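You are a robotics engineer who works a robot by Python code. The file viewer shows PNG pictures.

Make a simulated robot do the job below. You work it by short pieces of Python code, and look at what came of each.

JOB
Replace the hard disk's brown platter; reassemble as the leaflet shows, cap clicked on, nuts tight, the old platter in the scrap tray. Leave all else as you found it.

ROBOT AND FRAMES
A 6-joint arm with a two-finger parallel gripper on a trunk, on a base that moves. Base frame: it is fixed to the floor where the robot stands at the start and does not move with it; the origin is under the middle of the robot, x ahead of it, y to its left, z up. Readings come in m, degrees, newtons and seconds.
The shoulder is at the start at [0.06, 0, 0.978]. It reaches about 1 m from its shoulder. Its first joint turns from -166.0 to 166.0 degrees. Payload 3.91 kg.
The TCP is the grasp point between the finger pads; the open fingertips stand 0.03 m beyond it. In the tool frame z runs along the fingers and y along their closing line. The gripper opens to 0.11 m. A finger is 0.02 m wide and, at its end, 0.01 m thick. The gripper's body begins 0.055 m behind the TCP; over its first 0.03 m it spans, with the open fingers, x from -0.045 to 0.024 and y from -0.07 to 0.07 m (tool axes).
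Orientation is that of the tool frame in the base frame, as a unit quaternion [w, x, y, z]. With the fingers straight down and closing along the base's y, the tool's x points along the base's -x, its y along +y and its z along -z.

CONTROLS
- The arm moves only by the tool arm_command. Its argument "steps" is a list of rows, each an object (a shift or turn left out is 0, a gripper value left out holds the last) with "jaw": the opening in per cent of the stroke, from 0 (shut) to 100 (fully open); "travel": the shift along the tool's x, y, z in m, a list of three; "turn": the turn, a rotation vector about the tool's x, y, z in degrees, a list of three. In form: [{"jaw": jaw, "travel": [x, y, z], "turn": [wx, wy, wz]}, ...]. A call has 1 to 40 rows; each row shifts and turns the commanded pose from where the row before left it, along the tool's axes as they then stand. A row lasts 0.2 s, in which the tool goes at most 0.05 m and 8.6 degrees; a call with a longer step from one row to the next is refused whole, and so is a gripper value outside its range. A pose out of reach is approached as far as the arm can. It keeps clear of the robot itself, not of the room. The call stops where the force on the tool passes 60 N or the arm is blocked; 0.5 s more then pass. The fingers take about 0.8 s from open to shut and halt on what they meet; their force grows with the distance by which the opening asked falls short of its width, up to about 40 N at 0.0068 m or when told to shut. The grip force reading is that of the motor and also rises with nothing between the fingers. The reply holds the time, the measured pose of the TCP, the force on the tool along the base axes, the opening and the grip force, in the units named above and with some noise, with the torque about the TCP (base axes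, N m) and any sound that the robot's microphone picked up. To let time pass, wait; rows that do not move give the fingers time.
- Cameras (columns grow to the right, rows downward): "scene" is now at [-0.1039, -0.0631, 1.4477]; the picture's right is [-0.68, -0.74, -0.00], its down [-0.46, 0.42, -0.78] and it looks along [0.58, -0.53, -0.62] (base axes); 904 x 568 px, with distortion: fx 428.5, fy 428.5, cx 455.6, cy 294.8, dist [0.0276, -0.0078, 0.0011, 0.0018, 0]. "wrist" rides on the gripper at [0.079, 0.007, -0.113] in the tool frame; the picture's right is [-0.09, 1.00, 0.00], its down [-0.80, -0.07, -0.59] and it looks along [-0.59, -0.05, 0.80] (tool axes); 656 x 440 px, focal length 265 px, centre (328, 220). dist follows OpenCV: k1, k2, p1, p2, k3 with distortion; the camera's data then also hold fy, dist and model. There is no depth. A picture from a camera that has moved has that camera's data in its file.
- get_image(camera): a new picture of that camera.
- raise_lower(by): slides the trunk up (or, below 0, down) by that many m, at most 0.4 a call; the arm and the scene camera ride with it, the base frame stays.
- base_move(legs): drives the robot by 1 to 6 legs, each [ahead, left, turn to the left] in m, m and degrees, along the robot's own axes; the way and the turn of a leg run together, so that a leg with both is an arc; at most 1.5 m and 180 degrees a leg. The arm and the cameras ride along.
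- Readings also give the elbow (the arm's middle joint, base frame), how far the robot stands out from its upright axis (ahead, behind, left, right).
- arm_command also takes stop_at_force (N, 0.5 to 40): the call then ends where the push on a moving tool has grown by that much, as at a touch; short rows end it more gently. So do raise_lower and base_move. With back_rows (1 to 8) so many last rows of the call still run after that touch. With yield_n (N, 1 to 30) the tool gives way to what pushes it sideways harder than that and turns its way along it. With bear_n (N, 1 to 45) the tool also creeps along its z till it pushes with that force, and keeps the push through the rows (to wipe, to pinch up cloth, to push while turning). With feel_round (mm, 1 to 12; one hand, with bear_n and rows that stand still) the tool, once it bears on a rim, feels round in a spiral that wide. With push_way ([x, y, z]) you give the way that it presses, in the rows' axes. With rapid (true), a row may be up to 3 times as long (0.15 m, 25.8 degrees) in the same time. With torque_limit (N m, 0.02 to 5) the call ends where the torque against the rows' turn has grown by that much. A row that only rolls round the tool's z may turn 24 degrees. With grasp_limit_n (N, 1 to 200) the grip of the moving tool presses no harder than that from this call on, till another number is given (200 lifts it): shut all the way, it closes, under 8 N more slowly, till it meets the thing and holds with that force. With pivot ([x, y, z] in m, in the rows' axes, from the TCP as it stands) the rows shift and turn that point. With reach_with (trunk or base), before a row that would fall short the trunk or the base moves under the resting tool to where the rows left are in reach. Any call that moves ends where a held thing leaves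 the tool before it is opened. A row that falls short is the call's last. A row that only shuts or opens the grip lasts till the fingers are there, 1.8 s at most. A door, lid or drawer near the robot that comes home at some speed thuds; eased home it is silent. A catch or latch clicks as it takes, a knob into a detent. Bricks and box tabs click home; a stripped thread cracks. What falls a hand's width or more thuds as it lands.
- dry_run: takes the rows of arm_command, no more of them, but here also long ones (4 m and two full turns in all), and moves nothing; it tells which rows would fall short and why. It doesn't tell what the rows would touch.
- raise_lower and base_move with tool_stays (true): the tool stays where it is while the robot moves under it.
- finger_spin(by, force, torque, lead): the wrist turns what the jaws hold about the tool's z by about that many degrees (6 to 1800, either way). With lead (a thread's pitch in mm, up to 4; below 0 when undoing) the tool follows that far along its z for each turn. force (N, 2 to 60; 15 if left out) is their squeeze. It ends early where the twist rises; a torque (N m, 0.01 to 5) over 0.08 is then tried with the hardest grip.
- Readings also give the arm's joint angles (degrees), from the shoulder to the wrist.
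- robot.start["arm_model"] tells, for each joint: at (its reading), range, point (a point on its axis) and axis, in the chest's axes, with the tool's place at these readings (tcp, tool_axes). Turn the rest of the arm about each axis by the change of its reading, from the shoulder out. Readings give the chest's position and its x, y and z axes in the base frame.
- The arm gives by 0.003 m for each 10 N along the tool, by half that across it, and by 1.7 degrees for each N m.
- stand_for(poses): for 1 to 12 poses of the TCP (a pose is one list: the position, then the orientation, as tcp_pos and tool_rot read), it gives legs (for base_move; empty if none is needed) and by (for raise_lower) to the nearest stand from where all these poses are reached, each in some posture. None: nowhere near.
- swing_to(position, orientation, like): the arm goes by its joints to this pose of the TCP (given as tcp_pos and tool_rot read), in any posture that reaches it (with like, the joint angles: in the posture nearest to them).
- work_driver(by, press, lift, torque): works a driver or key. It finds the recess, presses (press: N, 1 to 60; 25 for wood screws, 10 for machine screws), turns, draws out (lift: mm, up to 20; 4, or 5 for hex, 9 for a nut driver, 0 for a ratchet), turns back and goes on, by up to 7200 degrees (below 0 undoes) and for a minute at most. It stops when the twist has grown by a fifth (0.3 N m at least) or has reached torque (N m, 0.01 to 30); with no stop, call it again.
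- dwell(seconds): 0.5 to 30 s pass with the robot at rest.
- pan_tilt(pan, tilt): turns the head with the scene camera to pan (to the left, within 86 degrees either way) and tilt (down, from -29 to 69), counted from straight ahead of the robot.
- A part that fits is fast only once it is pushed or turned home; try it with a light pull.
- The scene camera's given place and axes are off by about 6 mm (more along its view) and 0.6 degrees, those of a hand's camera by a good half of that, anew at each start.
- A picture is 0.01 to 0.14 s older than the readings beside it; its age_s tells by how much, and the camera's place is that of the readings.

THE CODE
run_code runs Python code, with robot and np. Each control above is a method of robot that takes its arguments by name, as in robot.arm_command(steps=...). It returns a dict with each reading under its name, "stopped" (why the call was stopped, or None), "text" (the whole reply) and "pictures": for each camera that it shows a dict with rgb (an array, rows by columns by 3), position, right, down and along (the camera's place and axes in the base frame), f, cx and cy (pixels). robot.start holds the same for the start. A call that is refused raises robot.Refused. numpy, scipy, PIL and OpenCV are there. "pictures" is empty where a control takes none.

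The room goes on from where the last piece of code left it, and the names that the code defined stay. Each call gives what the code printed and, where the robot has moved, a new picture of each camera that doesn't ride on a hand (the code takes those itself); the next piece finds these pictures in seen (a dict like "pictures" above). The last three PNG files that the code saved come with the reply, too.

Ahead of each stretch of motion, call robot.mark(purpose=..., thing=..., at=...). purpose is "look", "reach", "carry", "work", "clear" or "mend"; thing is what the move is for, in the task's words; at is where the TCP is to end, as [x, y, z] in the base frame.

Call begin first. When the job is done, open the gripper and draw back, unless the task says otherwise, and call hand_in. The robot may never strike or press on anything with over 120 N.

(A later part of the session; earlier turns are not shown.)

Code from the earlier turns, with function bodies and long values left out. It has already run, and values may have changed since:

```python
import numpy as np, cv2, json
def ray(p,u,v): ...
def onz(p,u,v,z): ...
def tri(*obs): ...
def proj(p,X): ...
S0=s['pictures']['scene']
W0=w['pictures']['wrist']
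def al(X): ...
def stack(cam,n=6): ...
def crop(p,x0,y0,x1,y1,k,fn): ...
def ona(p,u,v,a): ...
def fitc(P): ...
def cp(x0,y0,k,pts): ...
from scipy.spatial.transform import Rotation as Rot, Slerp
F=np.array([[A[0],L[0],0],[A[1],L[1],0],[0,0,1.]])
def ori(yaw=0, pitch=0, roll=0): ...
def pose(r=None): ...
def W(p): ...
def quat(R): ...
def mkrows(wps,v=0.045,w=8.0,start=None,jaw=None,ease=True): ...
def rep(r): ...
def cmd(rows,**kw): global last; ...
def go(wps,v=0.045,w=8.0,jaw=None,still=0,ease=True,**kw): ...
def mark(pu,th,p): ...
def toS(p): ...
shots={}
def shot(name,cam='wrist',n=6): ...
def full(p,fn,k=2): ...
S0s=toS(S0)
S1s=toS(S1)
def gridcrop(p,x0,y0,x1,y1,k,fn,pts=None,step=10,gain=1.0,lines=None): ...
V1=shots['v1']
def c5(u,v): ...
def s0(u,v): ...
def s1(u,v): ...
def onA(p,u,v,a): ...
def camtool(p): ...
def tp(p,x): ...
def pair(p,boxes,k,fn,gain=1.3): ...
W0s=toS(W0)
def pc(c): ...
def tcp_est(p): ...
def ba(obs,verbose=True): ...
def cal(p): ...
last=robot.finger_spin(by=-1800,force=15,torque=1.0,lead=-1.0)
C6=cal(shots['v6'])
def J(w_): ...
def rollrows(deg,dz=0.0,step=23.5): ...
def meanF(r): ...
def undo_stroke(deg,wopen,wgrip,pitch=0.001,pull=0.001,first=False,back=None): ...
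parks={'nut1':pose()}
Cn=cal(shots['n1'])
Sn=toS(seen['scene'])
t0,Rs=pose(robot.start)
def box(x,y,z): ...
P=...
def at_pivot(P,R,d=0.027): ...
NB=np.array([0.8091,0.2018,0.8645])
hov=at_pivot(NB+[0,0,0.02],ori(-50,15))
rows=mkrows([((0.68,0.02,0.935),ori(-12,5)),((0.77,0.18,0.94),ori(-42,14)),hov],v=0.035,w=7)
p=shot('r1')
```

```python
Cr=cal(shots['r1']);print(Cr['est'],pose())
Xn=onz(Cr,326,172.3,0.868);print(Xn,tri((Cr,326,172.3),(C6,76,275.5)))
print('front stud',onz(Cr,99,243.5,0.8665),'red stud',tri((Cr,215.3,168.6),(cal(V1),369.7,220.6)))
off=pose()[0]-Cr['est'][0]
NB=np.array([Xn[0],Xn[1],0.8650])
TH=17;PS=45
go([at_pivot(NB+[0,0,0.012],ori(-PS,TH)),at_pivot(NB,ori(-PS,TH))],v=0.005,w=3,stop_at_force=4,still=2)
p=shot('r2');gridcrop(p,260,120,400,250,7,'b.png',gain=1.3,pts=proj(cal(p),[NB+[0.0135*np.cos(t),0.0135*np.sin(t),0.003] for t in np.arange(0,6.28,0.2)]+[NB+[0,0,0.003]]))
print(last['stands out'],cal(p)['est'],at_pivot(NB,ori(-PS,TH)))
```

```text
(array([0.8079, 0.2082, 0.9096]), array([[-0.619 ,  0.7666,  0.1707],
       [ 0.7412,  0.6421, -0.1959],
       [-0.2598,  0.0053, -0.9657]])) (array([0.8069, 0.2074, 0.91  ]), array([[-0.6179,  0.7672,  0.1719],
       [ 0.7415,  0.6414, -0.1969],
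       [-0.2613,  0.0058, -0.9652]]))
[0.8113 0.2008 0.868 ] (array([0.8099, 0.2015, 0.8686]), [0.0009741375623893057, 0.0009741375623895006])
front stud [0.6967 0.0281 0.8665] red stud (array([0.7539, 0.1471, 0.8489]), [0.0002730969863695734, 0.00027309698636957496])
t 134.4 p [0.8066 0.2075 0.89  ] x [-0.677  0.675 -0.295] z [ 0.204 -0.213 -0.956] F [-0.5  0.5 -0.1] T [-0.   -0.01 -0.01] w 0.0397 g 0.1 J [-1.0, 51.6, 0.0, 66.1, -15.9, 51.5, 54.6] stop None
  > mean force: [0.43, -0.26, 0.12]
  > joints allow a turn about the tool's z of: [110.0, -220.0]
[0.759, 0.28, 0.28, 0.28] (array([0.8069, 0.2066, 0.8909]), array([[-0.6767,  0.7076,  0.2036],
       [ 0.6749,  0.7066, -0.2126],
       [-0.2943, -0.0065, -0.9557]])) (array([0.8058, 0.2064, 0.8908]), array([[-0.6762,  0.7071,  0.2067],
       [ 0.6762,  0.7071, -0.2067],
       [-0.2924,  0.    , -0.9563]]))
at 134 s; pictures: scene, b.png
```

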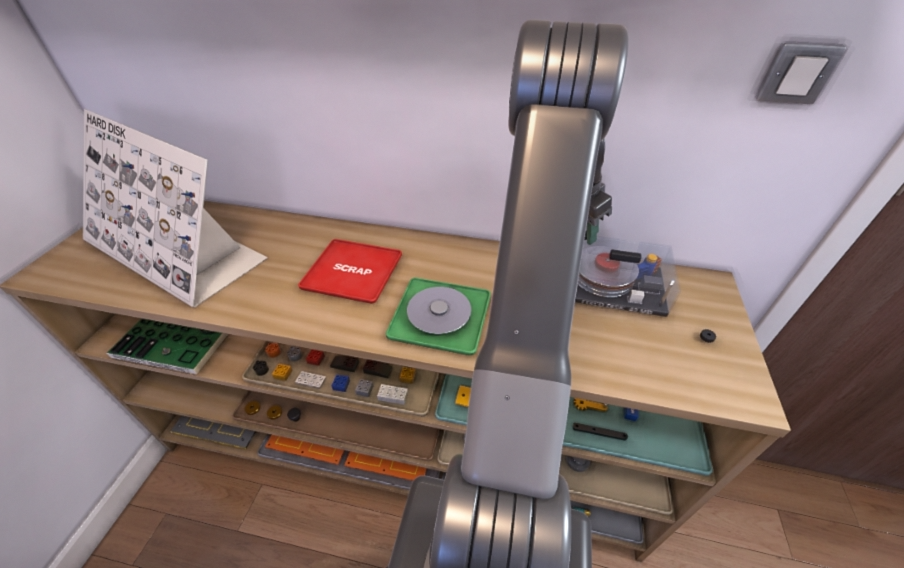

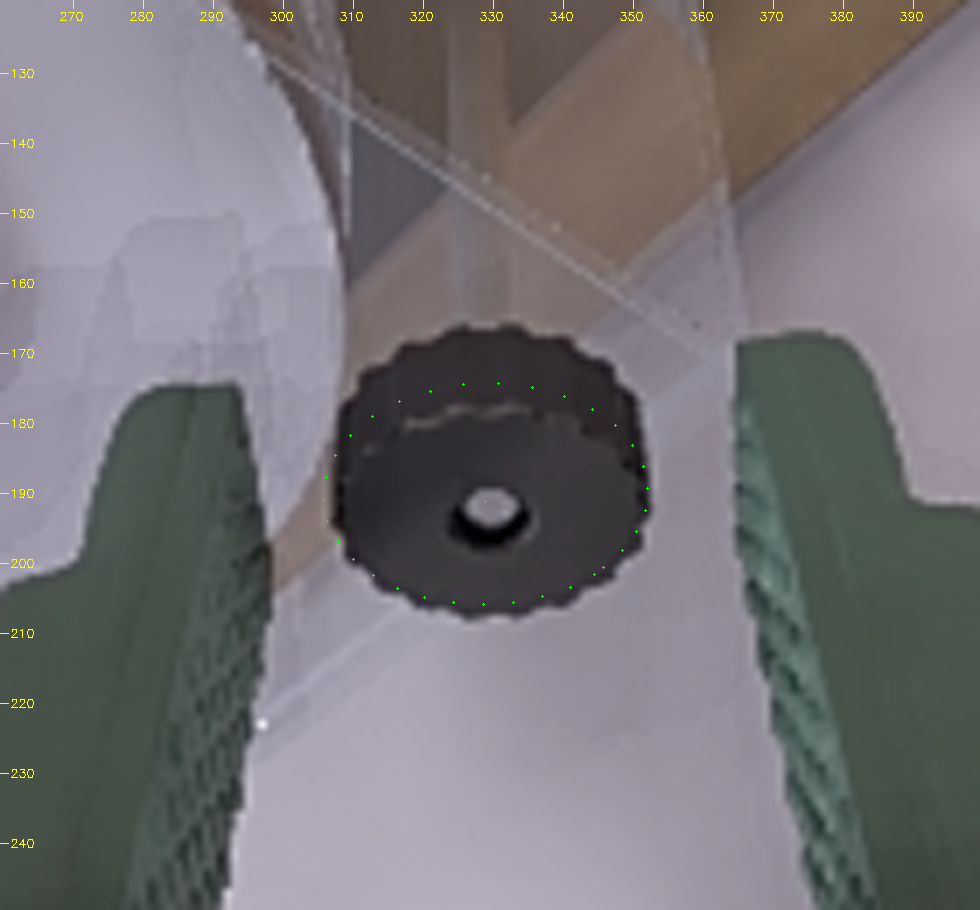

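```python
def tool_pt(p,u,v,z):
    C=cal(p);t,R=C['est'];return R.T@(onz(C,u,v,z)-t)
c_top=tool_pt(shots['r2'],329.5,193.4,0.868);print(c_top)
def up_t(th): return np.array([-np.sin(np.radians(th)),0,-np.cos(np.radians(th))])
def yawrows(deg,c,n,rise=0.0,step=8.3):
    k=int(np.ceil(abs(deg)/step));d=deg/k;Rr=Rot.from_rotvec(n*d,degrees=True).as_matrix()
    tr=(np.eye(3)-Rr)@c+n*rise/k
    return [{'travel':[float(x) for x in tr],'turn':[float(x) for x in n*d]} for _ in range(k)]
nt=up_t(TH)
cB=c_top.copy();dy=cB[1];cB[1]=0
Z0={'travel':[0,0,0]}
mark('work','rear nut',at_pivot(NB,ori(PS,TH))[0])
cmd([{'travel':[0,float(dy),0],'jaw':J(0.030)},{'jaw':J(0.0225)},Z0,Z0])
cmd(yawrows(90,cB,nt,0.00025)+[Z0]*3,stop_at_force=12)
p=shot('r3');gridcrop(p,260,120,400,250,7,'b.png',gain=1.3);full(p,'a.png',1.5);print(last['stands out'])
```

```text
[-0.002  -0.0006  0.0246]
t 136.1 p [0.8042 0.2082 0.89  ] x [-0.677  0.675 -0.292] z [ 0.201 -0.212 -0.956] F [-0.4  0.1 -0.4] T [ 0.08 -0.1   0.  ] w 0.0261 g 19.3 J [-1.0, 51.6, 0.0, 66.2, -15.9, 51.5, 54.6] stop None
  > mean force: [0.12, 0.93, 0.42]
  > joints allow a turn about the tool's z of: [110.0, -220.0]
t 139.1 p [0.8053 0.1962 0.8916] x [-0.675 -0.677 -0.294] z [ 0.207  0.208 -0.956] F [ 3.1  4.1 -2.1] T [ 0.18  0.06 -0.02] w 0.0261 g 19.5 J [8.1, 52.5, 0.0, 58.1, 15.9, 59.8, -60.2] stop None
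  > mean force: [4.74, -0.38, -2.58]
  > joints allow a turn about the tool's z of: [230.0, -110.0]
[0.758, 0.28, 0.28, 0.28]
at 139 s; pictures: scene, b.png, a.png
```

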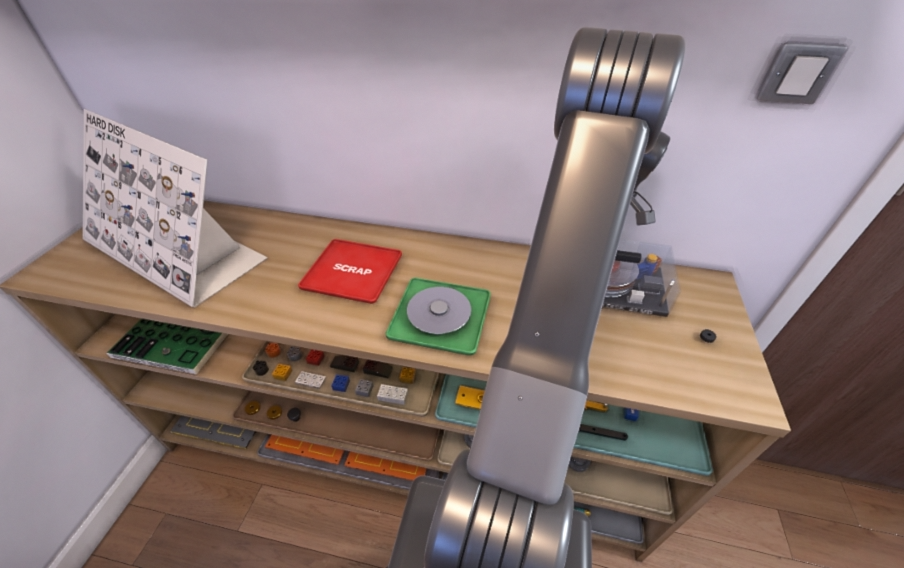

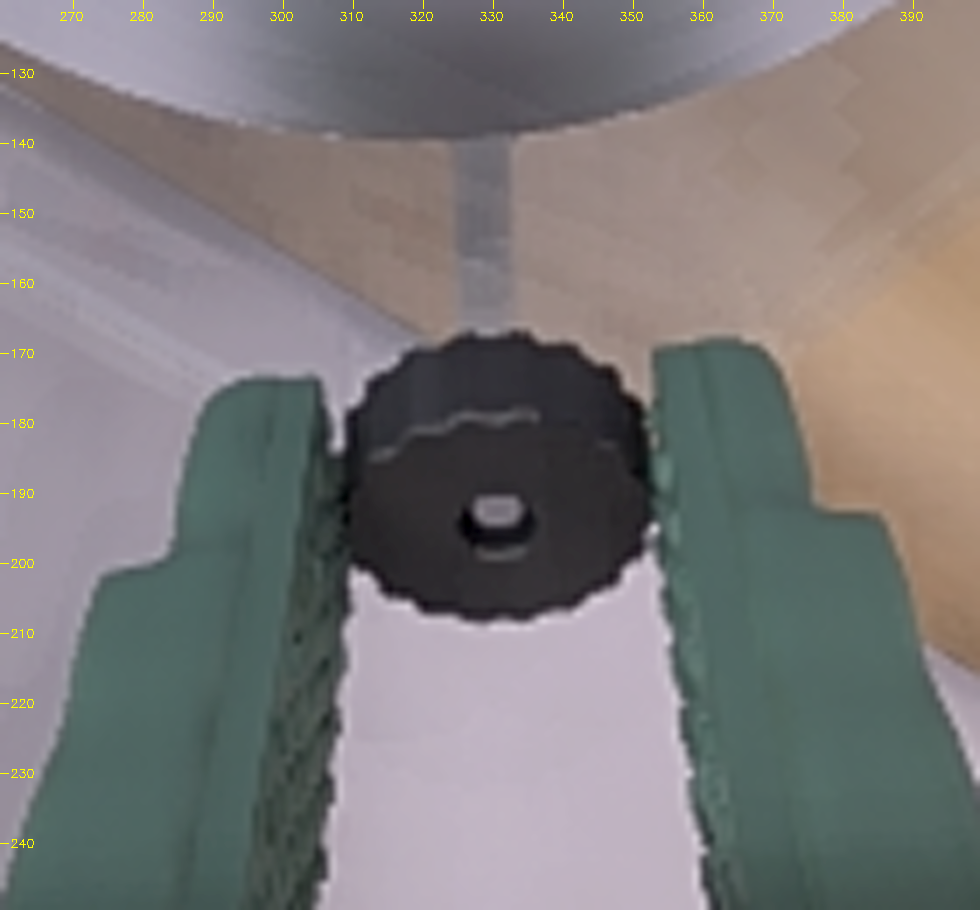

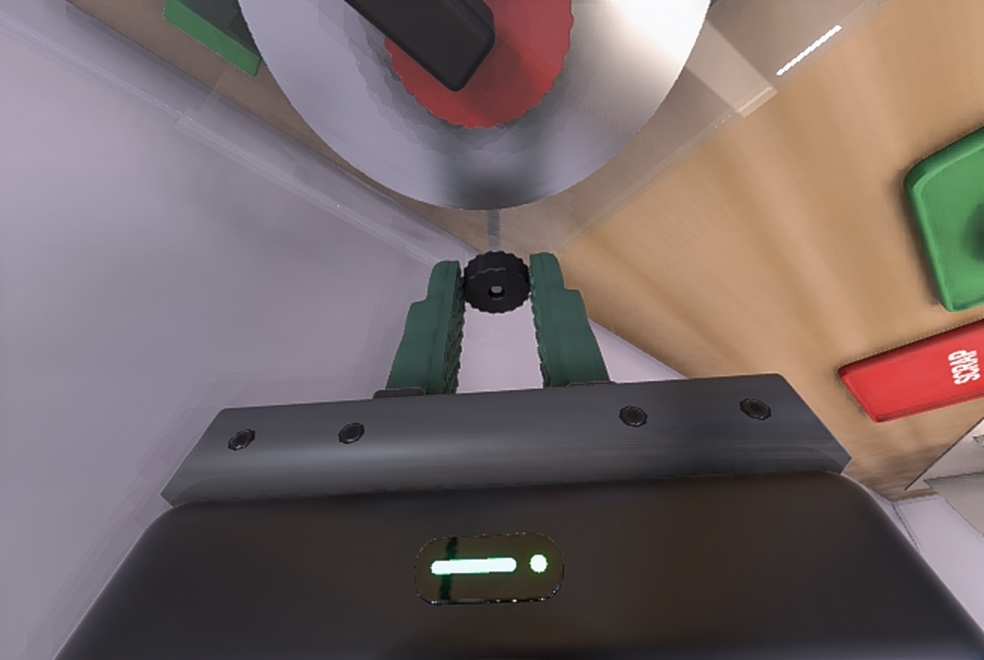

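```python
cB=cB+np.array([0.00045,0,0])
def relax(gain=0.8):
    f=pose()[1].T@meanF(last);return gain*f*np.array([0.00015,0.00015,0.0003])
def cmdq(rows,**kw):
    global last
    last=robot.arm_command(steps=rows,**kw)
    ex=[l_ for l_ in last['text'].split('\n') if any(k in l_ for k in('sound','click','touch','thud','crack','left','slid','short')) and not l_.startswith('trunk')]
    print(last['t'],pose()[0],'F',meanF(last).round(1),'T',(F.T@np.array(last['ft_torque'])).round(2),last['gripper_width'],last['stopped'],ex);return last
def tstroke(sign,c,n,wopen,wgrip,deg=90,pull=0.0,undo_pull=0.0,pitch=0.001,trim=True,**kw):
    d=(relax() if trim else np.zeros(3))-n*undo_pull
    rows=[{'jaw':J(wopen),'travel':[float(x) for x in d]},Z0]+yawrows(-sign*deg,c,n)+[{'jaw':J(wgrip)}]+yawrows(sign*deg,c,n,sign*pitch*deg/360)
    if pull: rows+=[{'travel':[float(x) for x in n*pull]}]
    return cmdq(rows+[Z0]*3,**kw)
for i in range(3):
    r=tstroke(1,cB,nt,0.034,0.0225)
    if r['stopped'] or np.linalg.norm(meanF(r))>9: break
p=shot('r4');gridcrop(p,260,120,400,250,7,'b.png',gain=1.3)
```

```text
146.9 [0.8057 0.1965 0.8917] F [1.7 4.1 0.1] T [ 0.01 -0.11  0.01] 0.0261 None []
154.7 [0.8052 0.1971 0.891 ] F [-1.4  4.2 -0.1] T [ 0.04 -0.03  0.  ] 0.0261 None []
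162.3 [0.8047 0.196  0.8927] F [-3.9  0.4  0.2] T [-0.06 -0.04 -0.02] 0.0261 None []
at 162 s; pictures: scene, b.png
```

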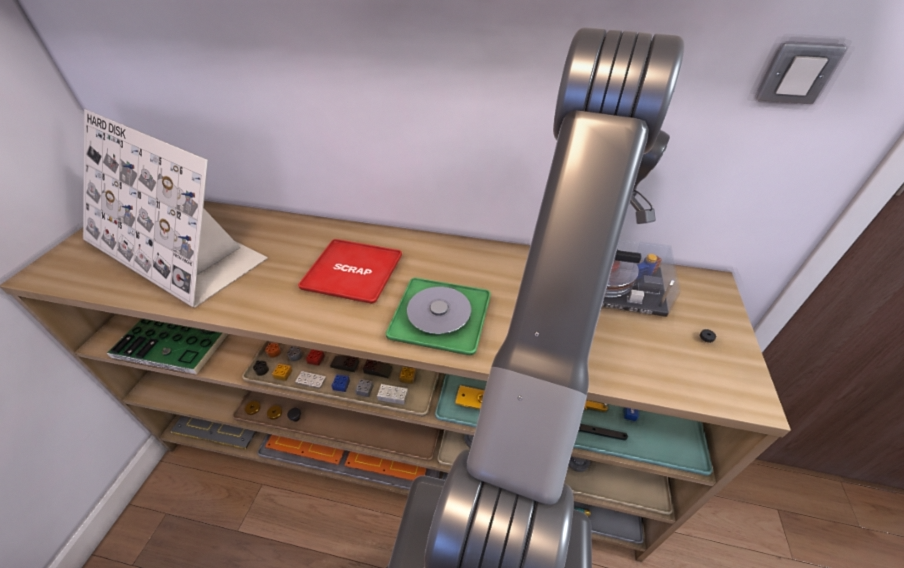

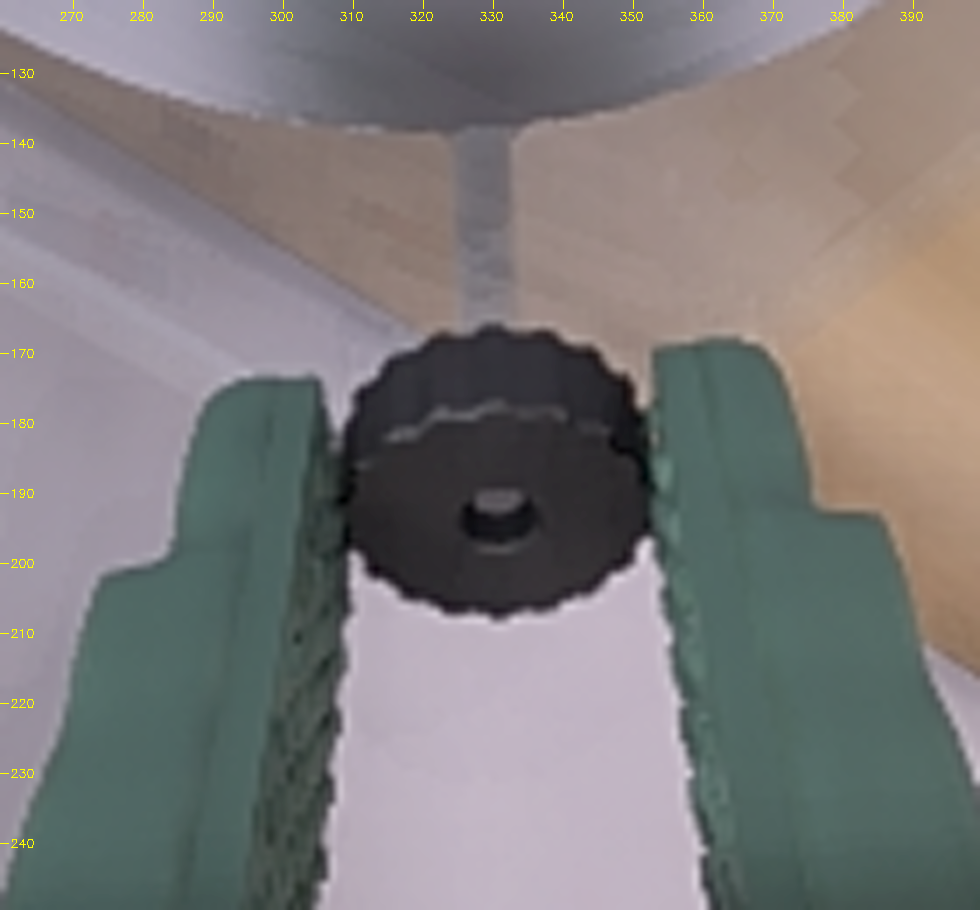

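```python
relax.__defaults__=(0.5,)
nstr=4;up=0
while nstr<20:
    pull=0.0012 if nstr>=11 else 0
    r=tstroke(1,cB,nt,0.034,0.0225,pull=pull,undo_pull=up,trim=(up==0));nstr+=1;up=pull
    if r['stopped'] or np.linalg.norm(meanF(r))>11: break
    if pull and meanF(r)[2]>-1.0: break
print(nstr)
p=shot('r5');gridcrop(p,260,120,400,250,7,'b.png',gain=1.3)
```

```text
169.3 [0.805  0.1959 0.8926] F [-6.1  0.1 -0.2] T [-0.01  0.22  0.01] 0.0261 None []
177.1 [0.8056 0.1964 0.8933] F [-0.1  1.7  0.4] T [-0.02 -0.04  0.06] 0.0261 None []
184.1 [0.8054 0.1963 0.8935] F [-4.1  0.4 -0.1] T [-0.03  0.12  0.03] 0.0261 None []
191.9 [0.8054 0.1958 0.8948] F [-3.7  1.   1.8] T [-0.03  0.01  0.02] 0.026 None []
199.1 [0.8043 0.1956 0.8968] F [0.4 0.9 0.4] T [ 0.01 -0.03  0.05] 0.026 None []
205.9 [0.8045 0.196  0.8973] F [-0.3  1.1  3.1] T [ 0.03 -0.01 -0.02] 0.026 None []
212.9 [0.8043 0.1954 0.8978] F [-3.2 -1.4  0.3] T [-0.08  0.04  0.02] 0.0259 None []
219.9 [0.8063 0.1972 0.8982] F [-0.4  1.7 -2.8] T [0.03 0.01 0.03] 0.0259 None []
226.6 [0.8052 0.1963 0.9   ] F [ 0.1  1.7 -2.7] T [-0.01 -0.04  0.04] 0.0258 None []
233.1 [0.8051 0.1955 0.9009] F [-2.6  0.1  3.5] T [-0.07  0.03 -0.01] 0.0258 None []
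14
at 233 s; pictures: scene, b.png
```

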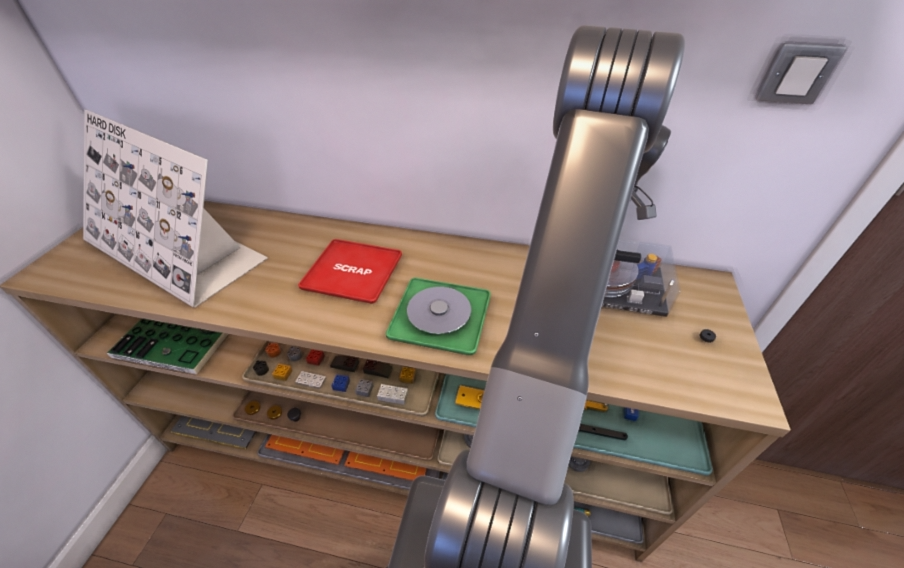

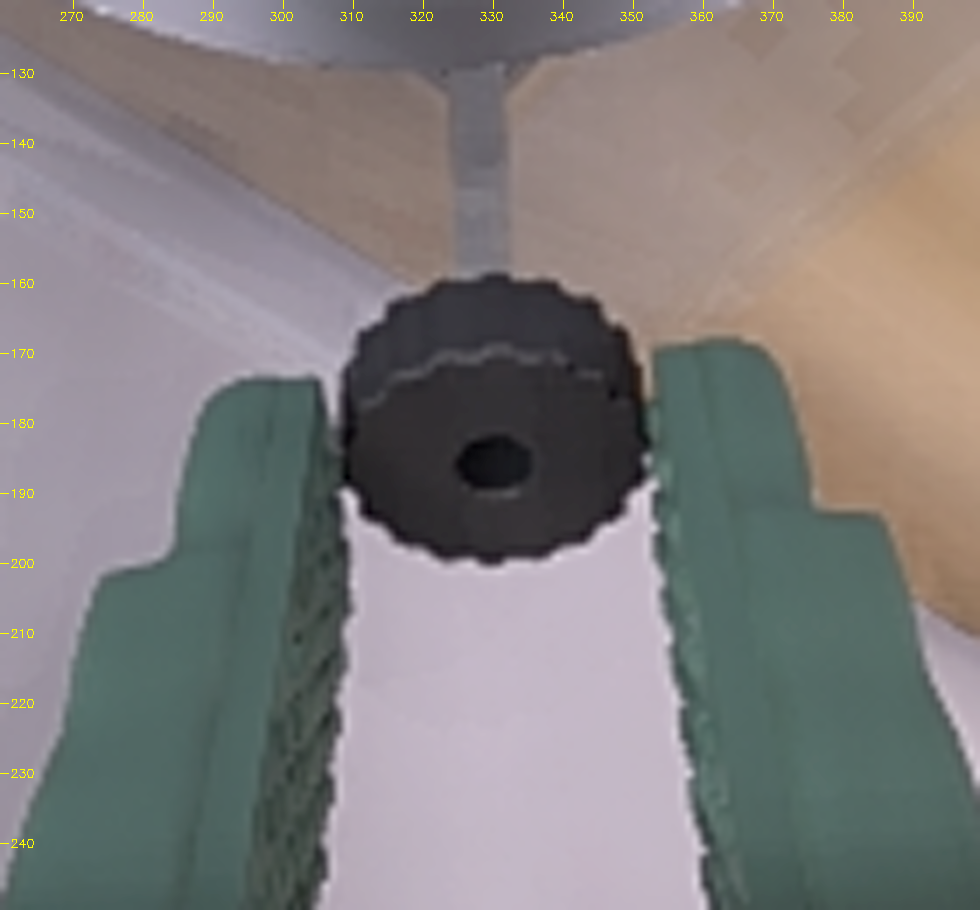

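```python
def tstroke2(sign,c,n,wopen,wgrip,pend,Rend,deg=90,pull=0.0,pitch=0.001,**kw):
    # pend,Rend: absolute pose at the end of the last stroke (drift is taken out while the fingers open)
    p,R=pose();d=R.T@(np.array(pend)-p);tr=Rot.from_matrix(R.T@Rend).as_rotvec(degrees=True)
    rows=[{'jaw':J(wopen)}]
    back=yawrows(-sign*deg,c,n)
    rows+=[{'travel':[float(x) for x in d],'turn':[float(x) for x in tr]}]+back+[{'jaw':J(wgrip)}]+yawrows(sign*deg,c,n,sign*pitch*deg/360)
    if pull: rows+=[{'travel':[float(x) for x in n*pull]}]
    return cmdq(rows+[Z0]*3,**kw)
mark('work','rear nut',(0.8053,0.1963,0.8965))
r=tstroke2(1,cB,nt,0.034,0.0225,(0.8053,0.1963,0.8912+nstr*0.00025),ori(PS,TH),pull=0.002);nstr+=1
p=shot('r6');gridcrop(p,260,120,400,250,7,'b.png',gain=1.3)
```

```text
240.5 [0.8054 0.1968 0.896 ] F [-3.3  0.8 -1.6] T [0.06 0.17 0.03] 0.0263 None []
at 241 s; pictures: scene, b.png
```

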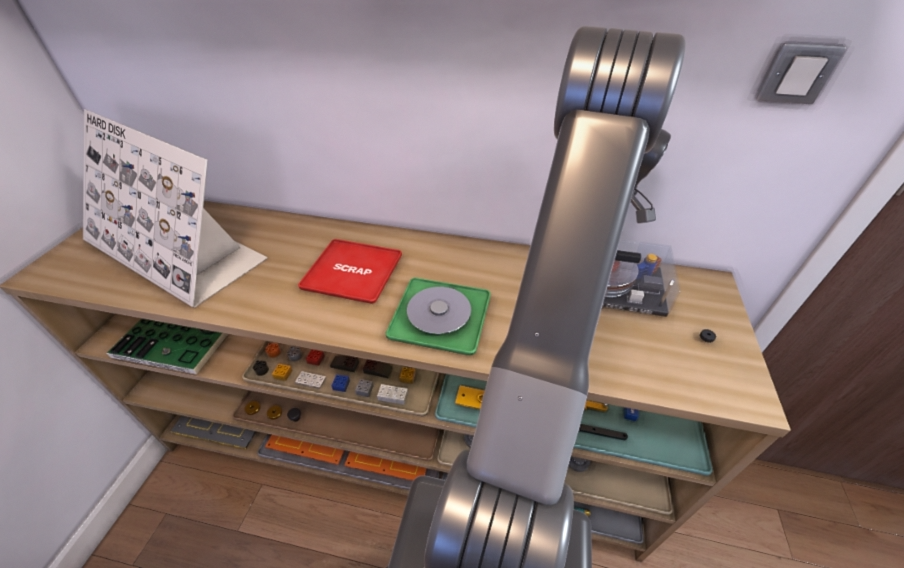

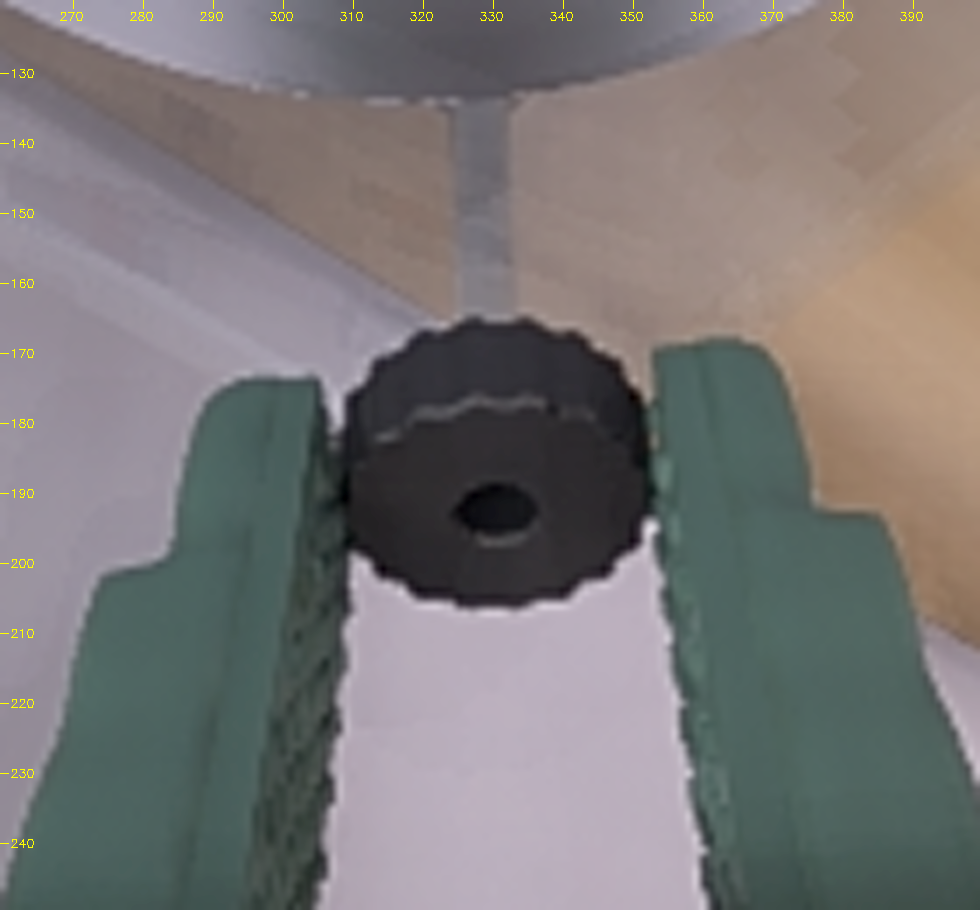

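```python
for i in range(4):
    r=tstroke2(1,cB,nt,0.034,0.0225,(0.8053,0.1963,0.8912+nstr*0.00025),ori(PS,TH),pull=0.003);nstr+=1
    if r['stopped'] or meanF(r)[2]>-2.0: break
print(nstr)
p=shot('r7');gridcrop(p,260,120,400,250,7,'b.png',gain=1.3)
```

```text
247.7 [0.8058 0.1964 0.8966] F [-1.6 -2.  -7.2] T [-0.11  0.15  0.01] 0.0263 None []
255.6 [0.8051 0.196  0.9011] F [-2.8  0.8 -0.3] T [0.03 0.07 0.04] 0.0263 None []
17
at 256 s; pictures: scene, b.png
```

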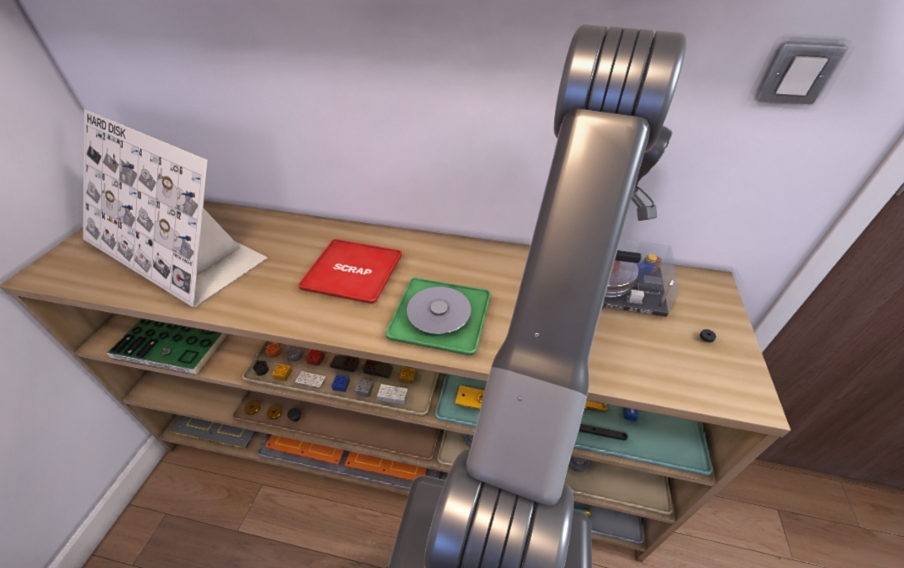

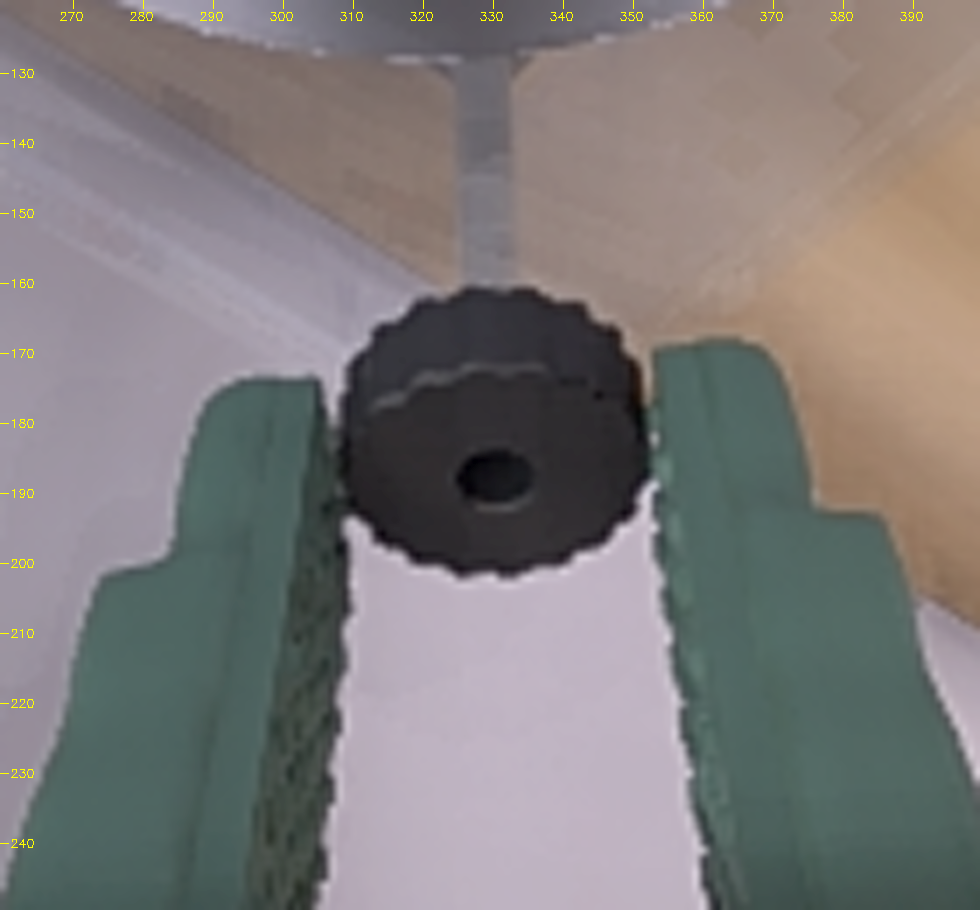

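```python
def V(v): return {'travel':[float(x) for x in v]}
mark('work','rear nut',(0.805,0.196,0.908))
cmdq([V(-nt*0.0025),Z0,{'jaw':J(0.032)},V(-nt*0.0035),Z0,{'jaw':J(0.0225)},Z0])
p=shot('r8');gridcrop(p,260,120,400,250,7,'a.png',gain=1.3)
r=cmdq([V(nt*0.003)]*4+[Z0]*2,stop_at_force=6)
p=shot('r9');gridcrop(p,260,120,400,250,7,'b.png',gain=1.3)
```

```text
258.0 [0.8062 0.1974 0.8953] F [-0.1  0.3  0.2] T [0.04 0.06 0.  ] 0.0261 None []
259.4 [0.8061 0.1961 0.9089] F [0.1 0.2 0.2] T [-0.   -0.02 -0.01] 0.0261 None []
at 259 s; pictures: scene, a.png, b.png
```

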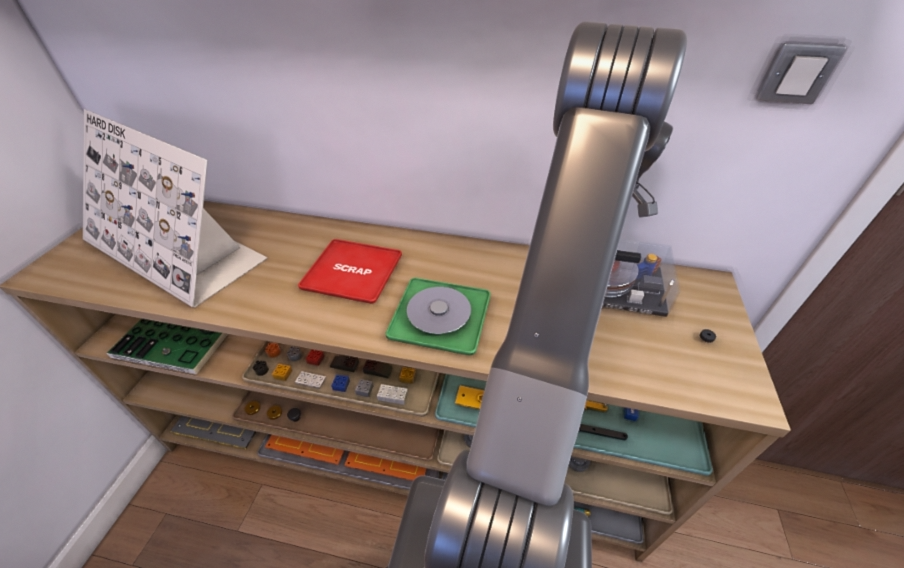

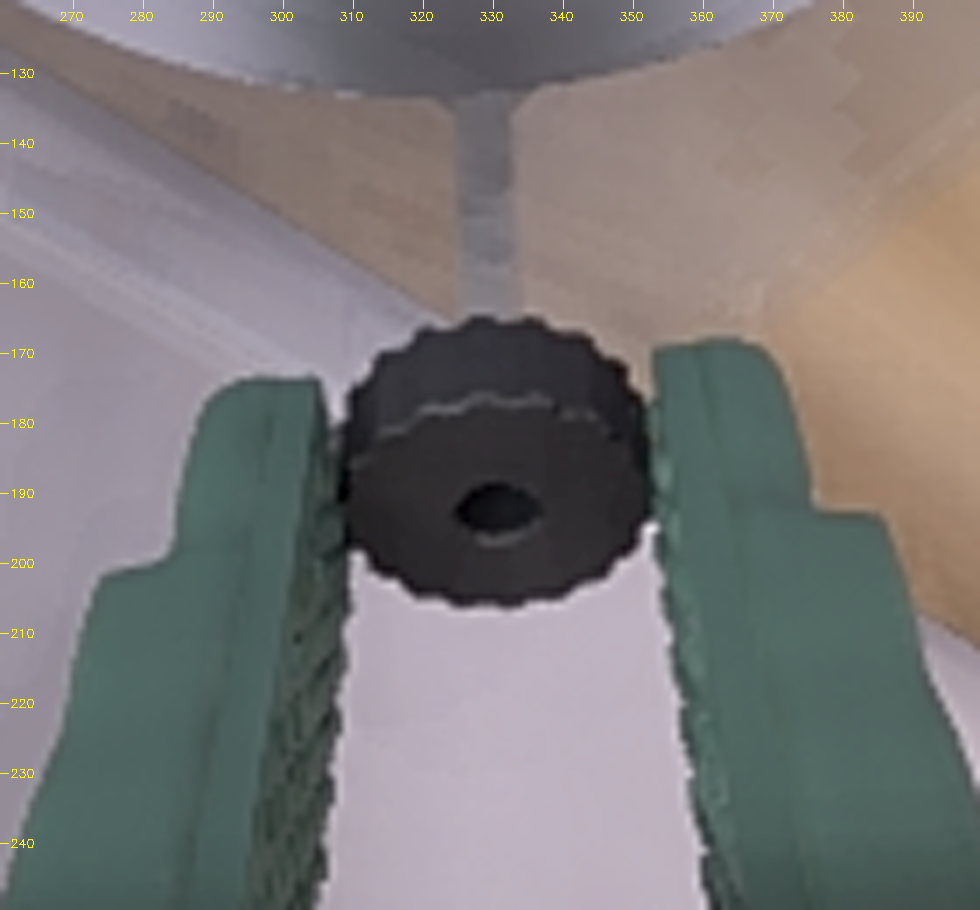

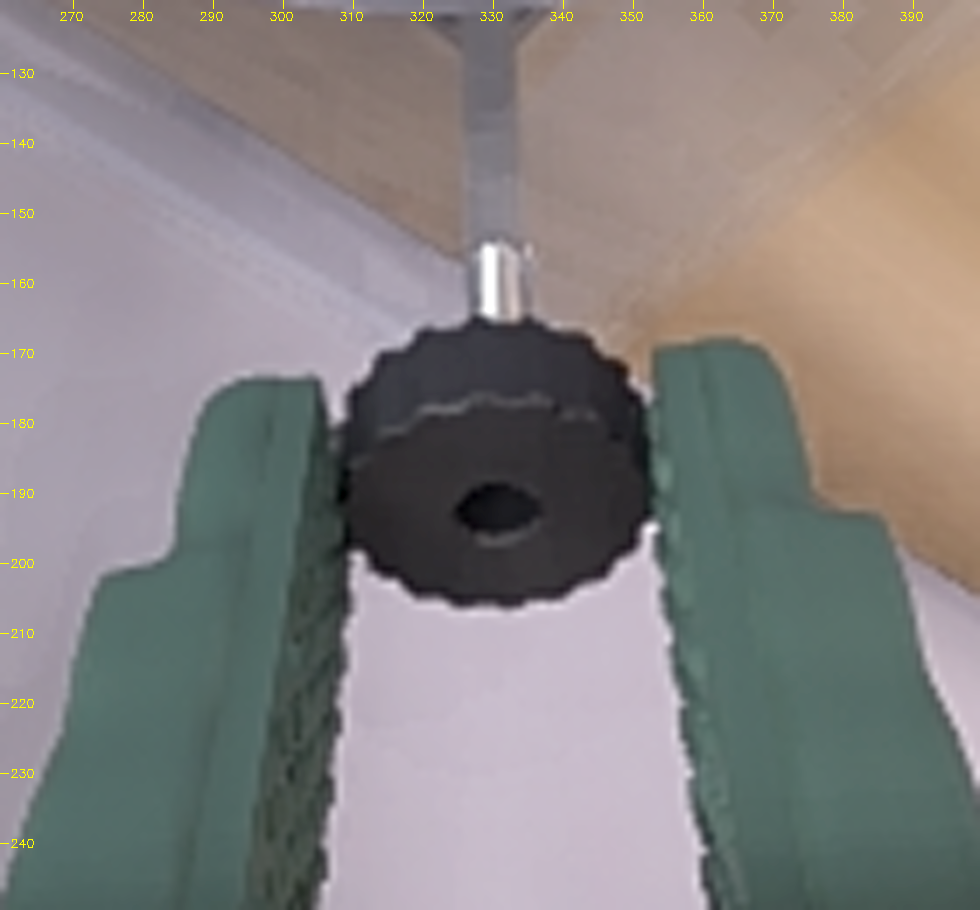

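```python
rear_off=pose()
N2=np.array([0.66,0.29])
mark('carry','rear nut',(*N2,0.814))
go([((0.795,0.215,0.92),ori(38,TH)),((0.72,0.28,0.90),ori(15,TH)),((*N2,0.825),ori(0,TH))],v=0.03,w=7)
cmd([V(-nt*0.003)]*2+[V(-nt*0.0015)]*8+[V(nt*0.0003)],stop_at_force=3,back_rows=1)
parks['nut2']=pose()
p=shot('n2');full(p,'a.png',2)
```

```text
t 261.6 p [0.6605 0.2901 0.8242] x [-0.955 -0.005 -0.296] z [ 0.296  0.001 -0.955] F [ 0.9 -0.7 -1. ] T [ 0.02 -0.    0.  ] w 0.0261 g 19.9 J [-6.6, 42.4, 0.0, 98.9, -5.3, 21.7, 11.0] stop None
  > joints allow a turn about the tool's z of: [160.0, -180.0]
t 263.7 p [0.66   0.2888 0.8148] x [-0.957 -0.001 -0.291] z [ 0.291 -0.003 -0.957] F [-0.4 -0.6 -0.2] T [-0.   -0.02 -0.02] w 0.0261 g 19.7 J [-6.6, 43.4, 0.0, 99.1, -5.5, 20.6, 11.1] stop None
  > joints allow a turn about the tool's z of: [160.0, -180.0]
  > a touch in row 7; it went on from row 11
at 264 s; pictures: scene, a.png
```

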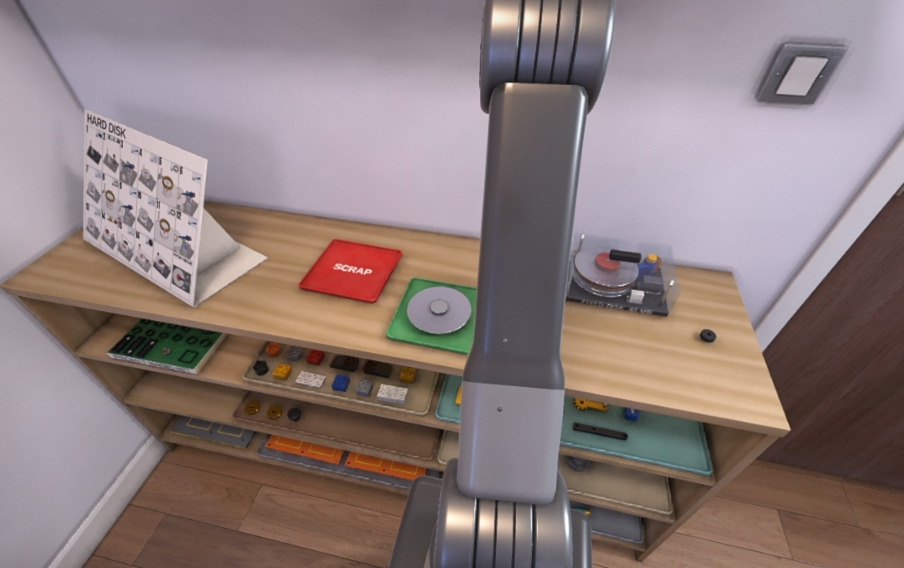

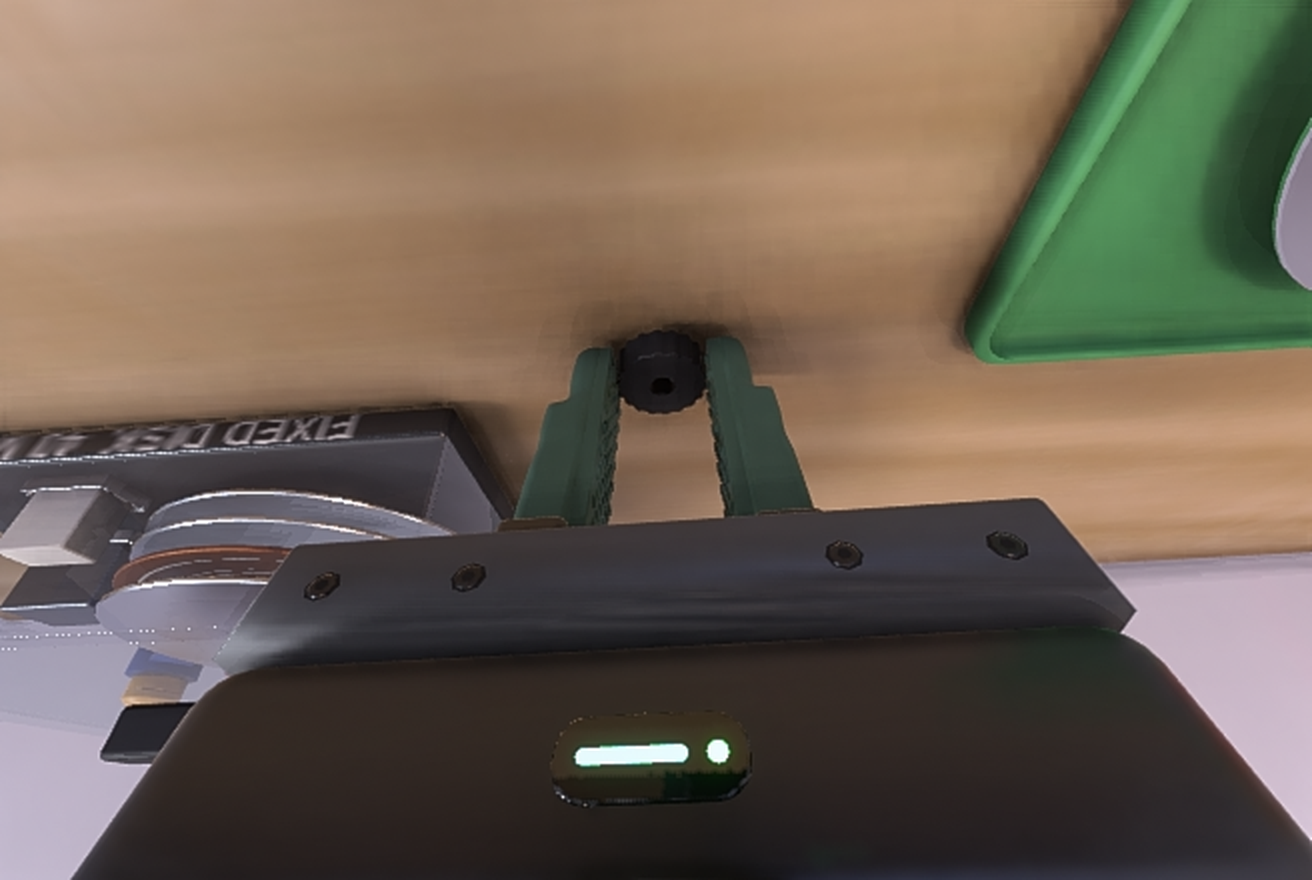

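```python
C1=cal(V1);Cr1=cal(shots['r1'])
mark('clear','rear nut',(0.66,0.29,0.86))
cmdq([{'jaw':J(0.04)}]+mkrows([((0.66,0.288,0.86),ori(-3,14))],v=0.025,ease=False))
mark('reach','cover',(0.7535,0.117,0.92))
go([((0.68,0.25,0.925),ori(-30,8)),((0.745,0.135,0.935),ori(-78,1)),((0.7535,0.117,0.92),ori(-90))],v=0.03,w=8.2)
p=shot('c1');full(p,'a.png',2);gridcrop(p,260,100,400,260,6,'b.png',gain=1.5);print(cal(p)['est'])
```

```text
265.2 [0.6606 0.2904 0.8602] F [ 0.3 -0.5 -0.2] T [ 0.03  0.01 -0.01] 0.0402 None []
t 268.7 p [0.754  0.1179 0.9186] x [-0.001  1.    -0.004] z [ 0.001 -0.004 -1.   ] F [-0.4 -0.   0.4] T [ 0.01 -0.03  0.07] w 0.0402 g 0.0 J [11.1, 50.5, 0.0, 58.4, -0.2, 70.9, 78.8] stop None
  > joints allow a turn about the tool's z of: [90.0, -250.0]
(array([0.7541, 0.1174, 0.9193]), array([[-0.0016,  1.    ,  0.0014],
       [ 1.    ,  0.0016, -0.0035],
       [-0.0035,  0.0014, -1.    ]]))
at 269 s; pictures: scene, a.png, b.png
```

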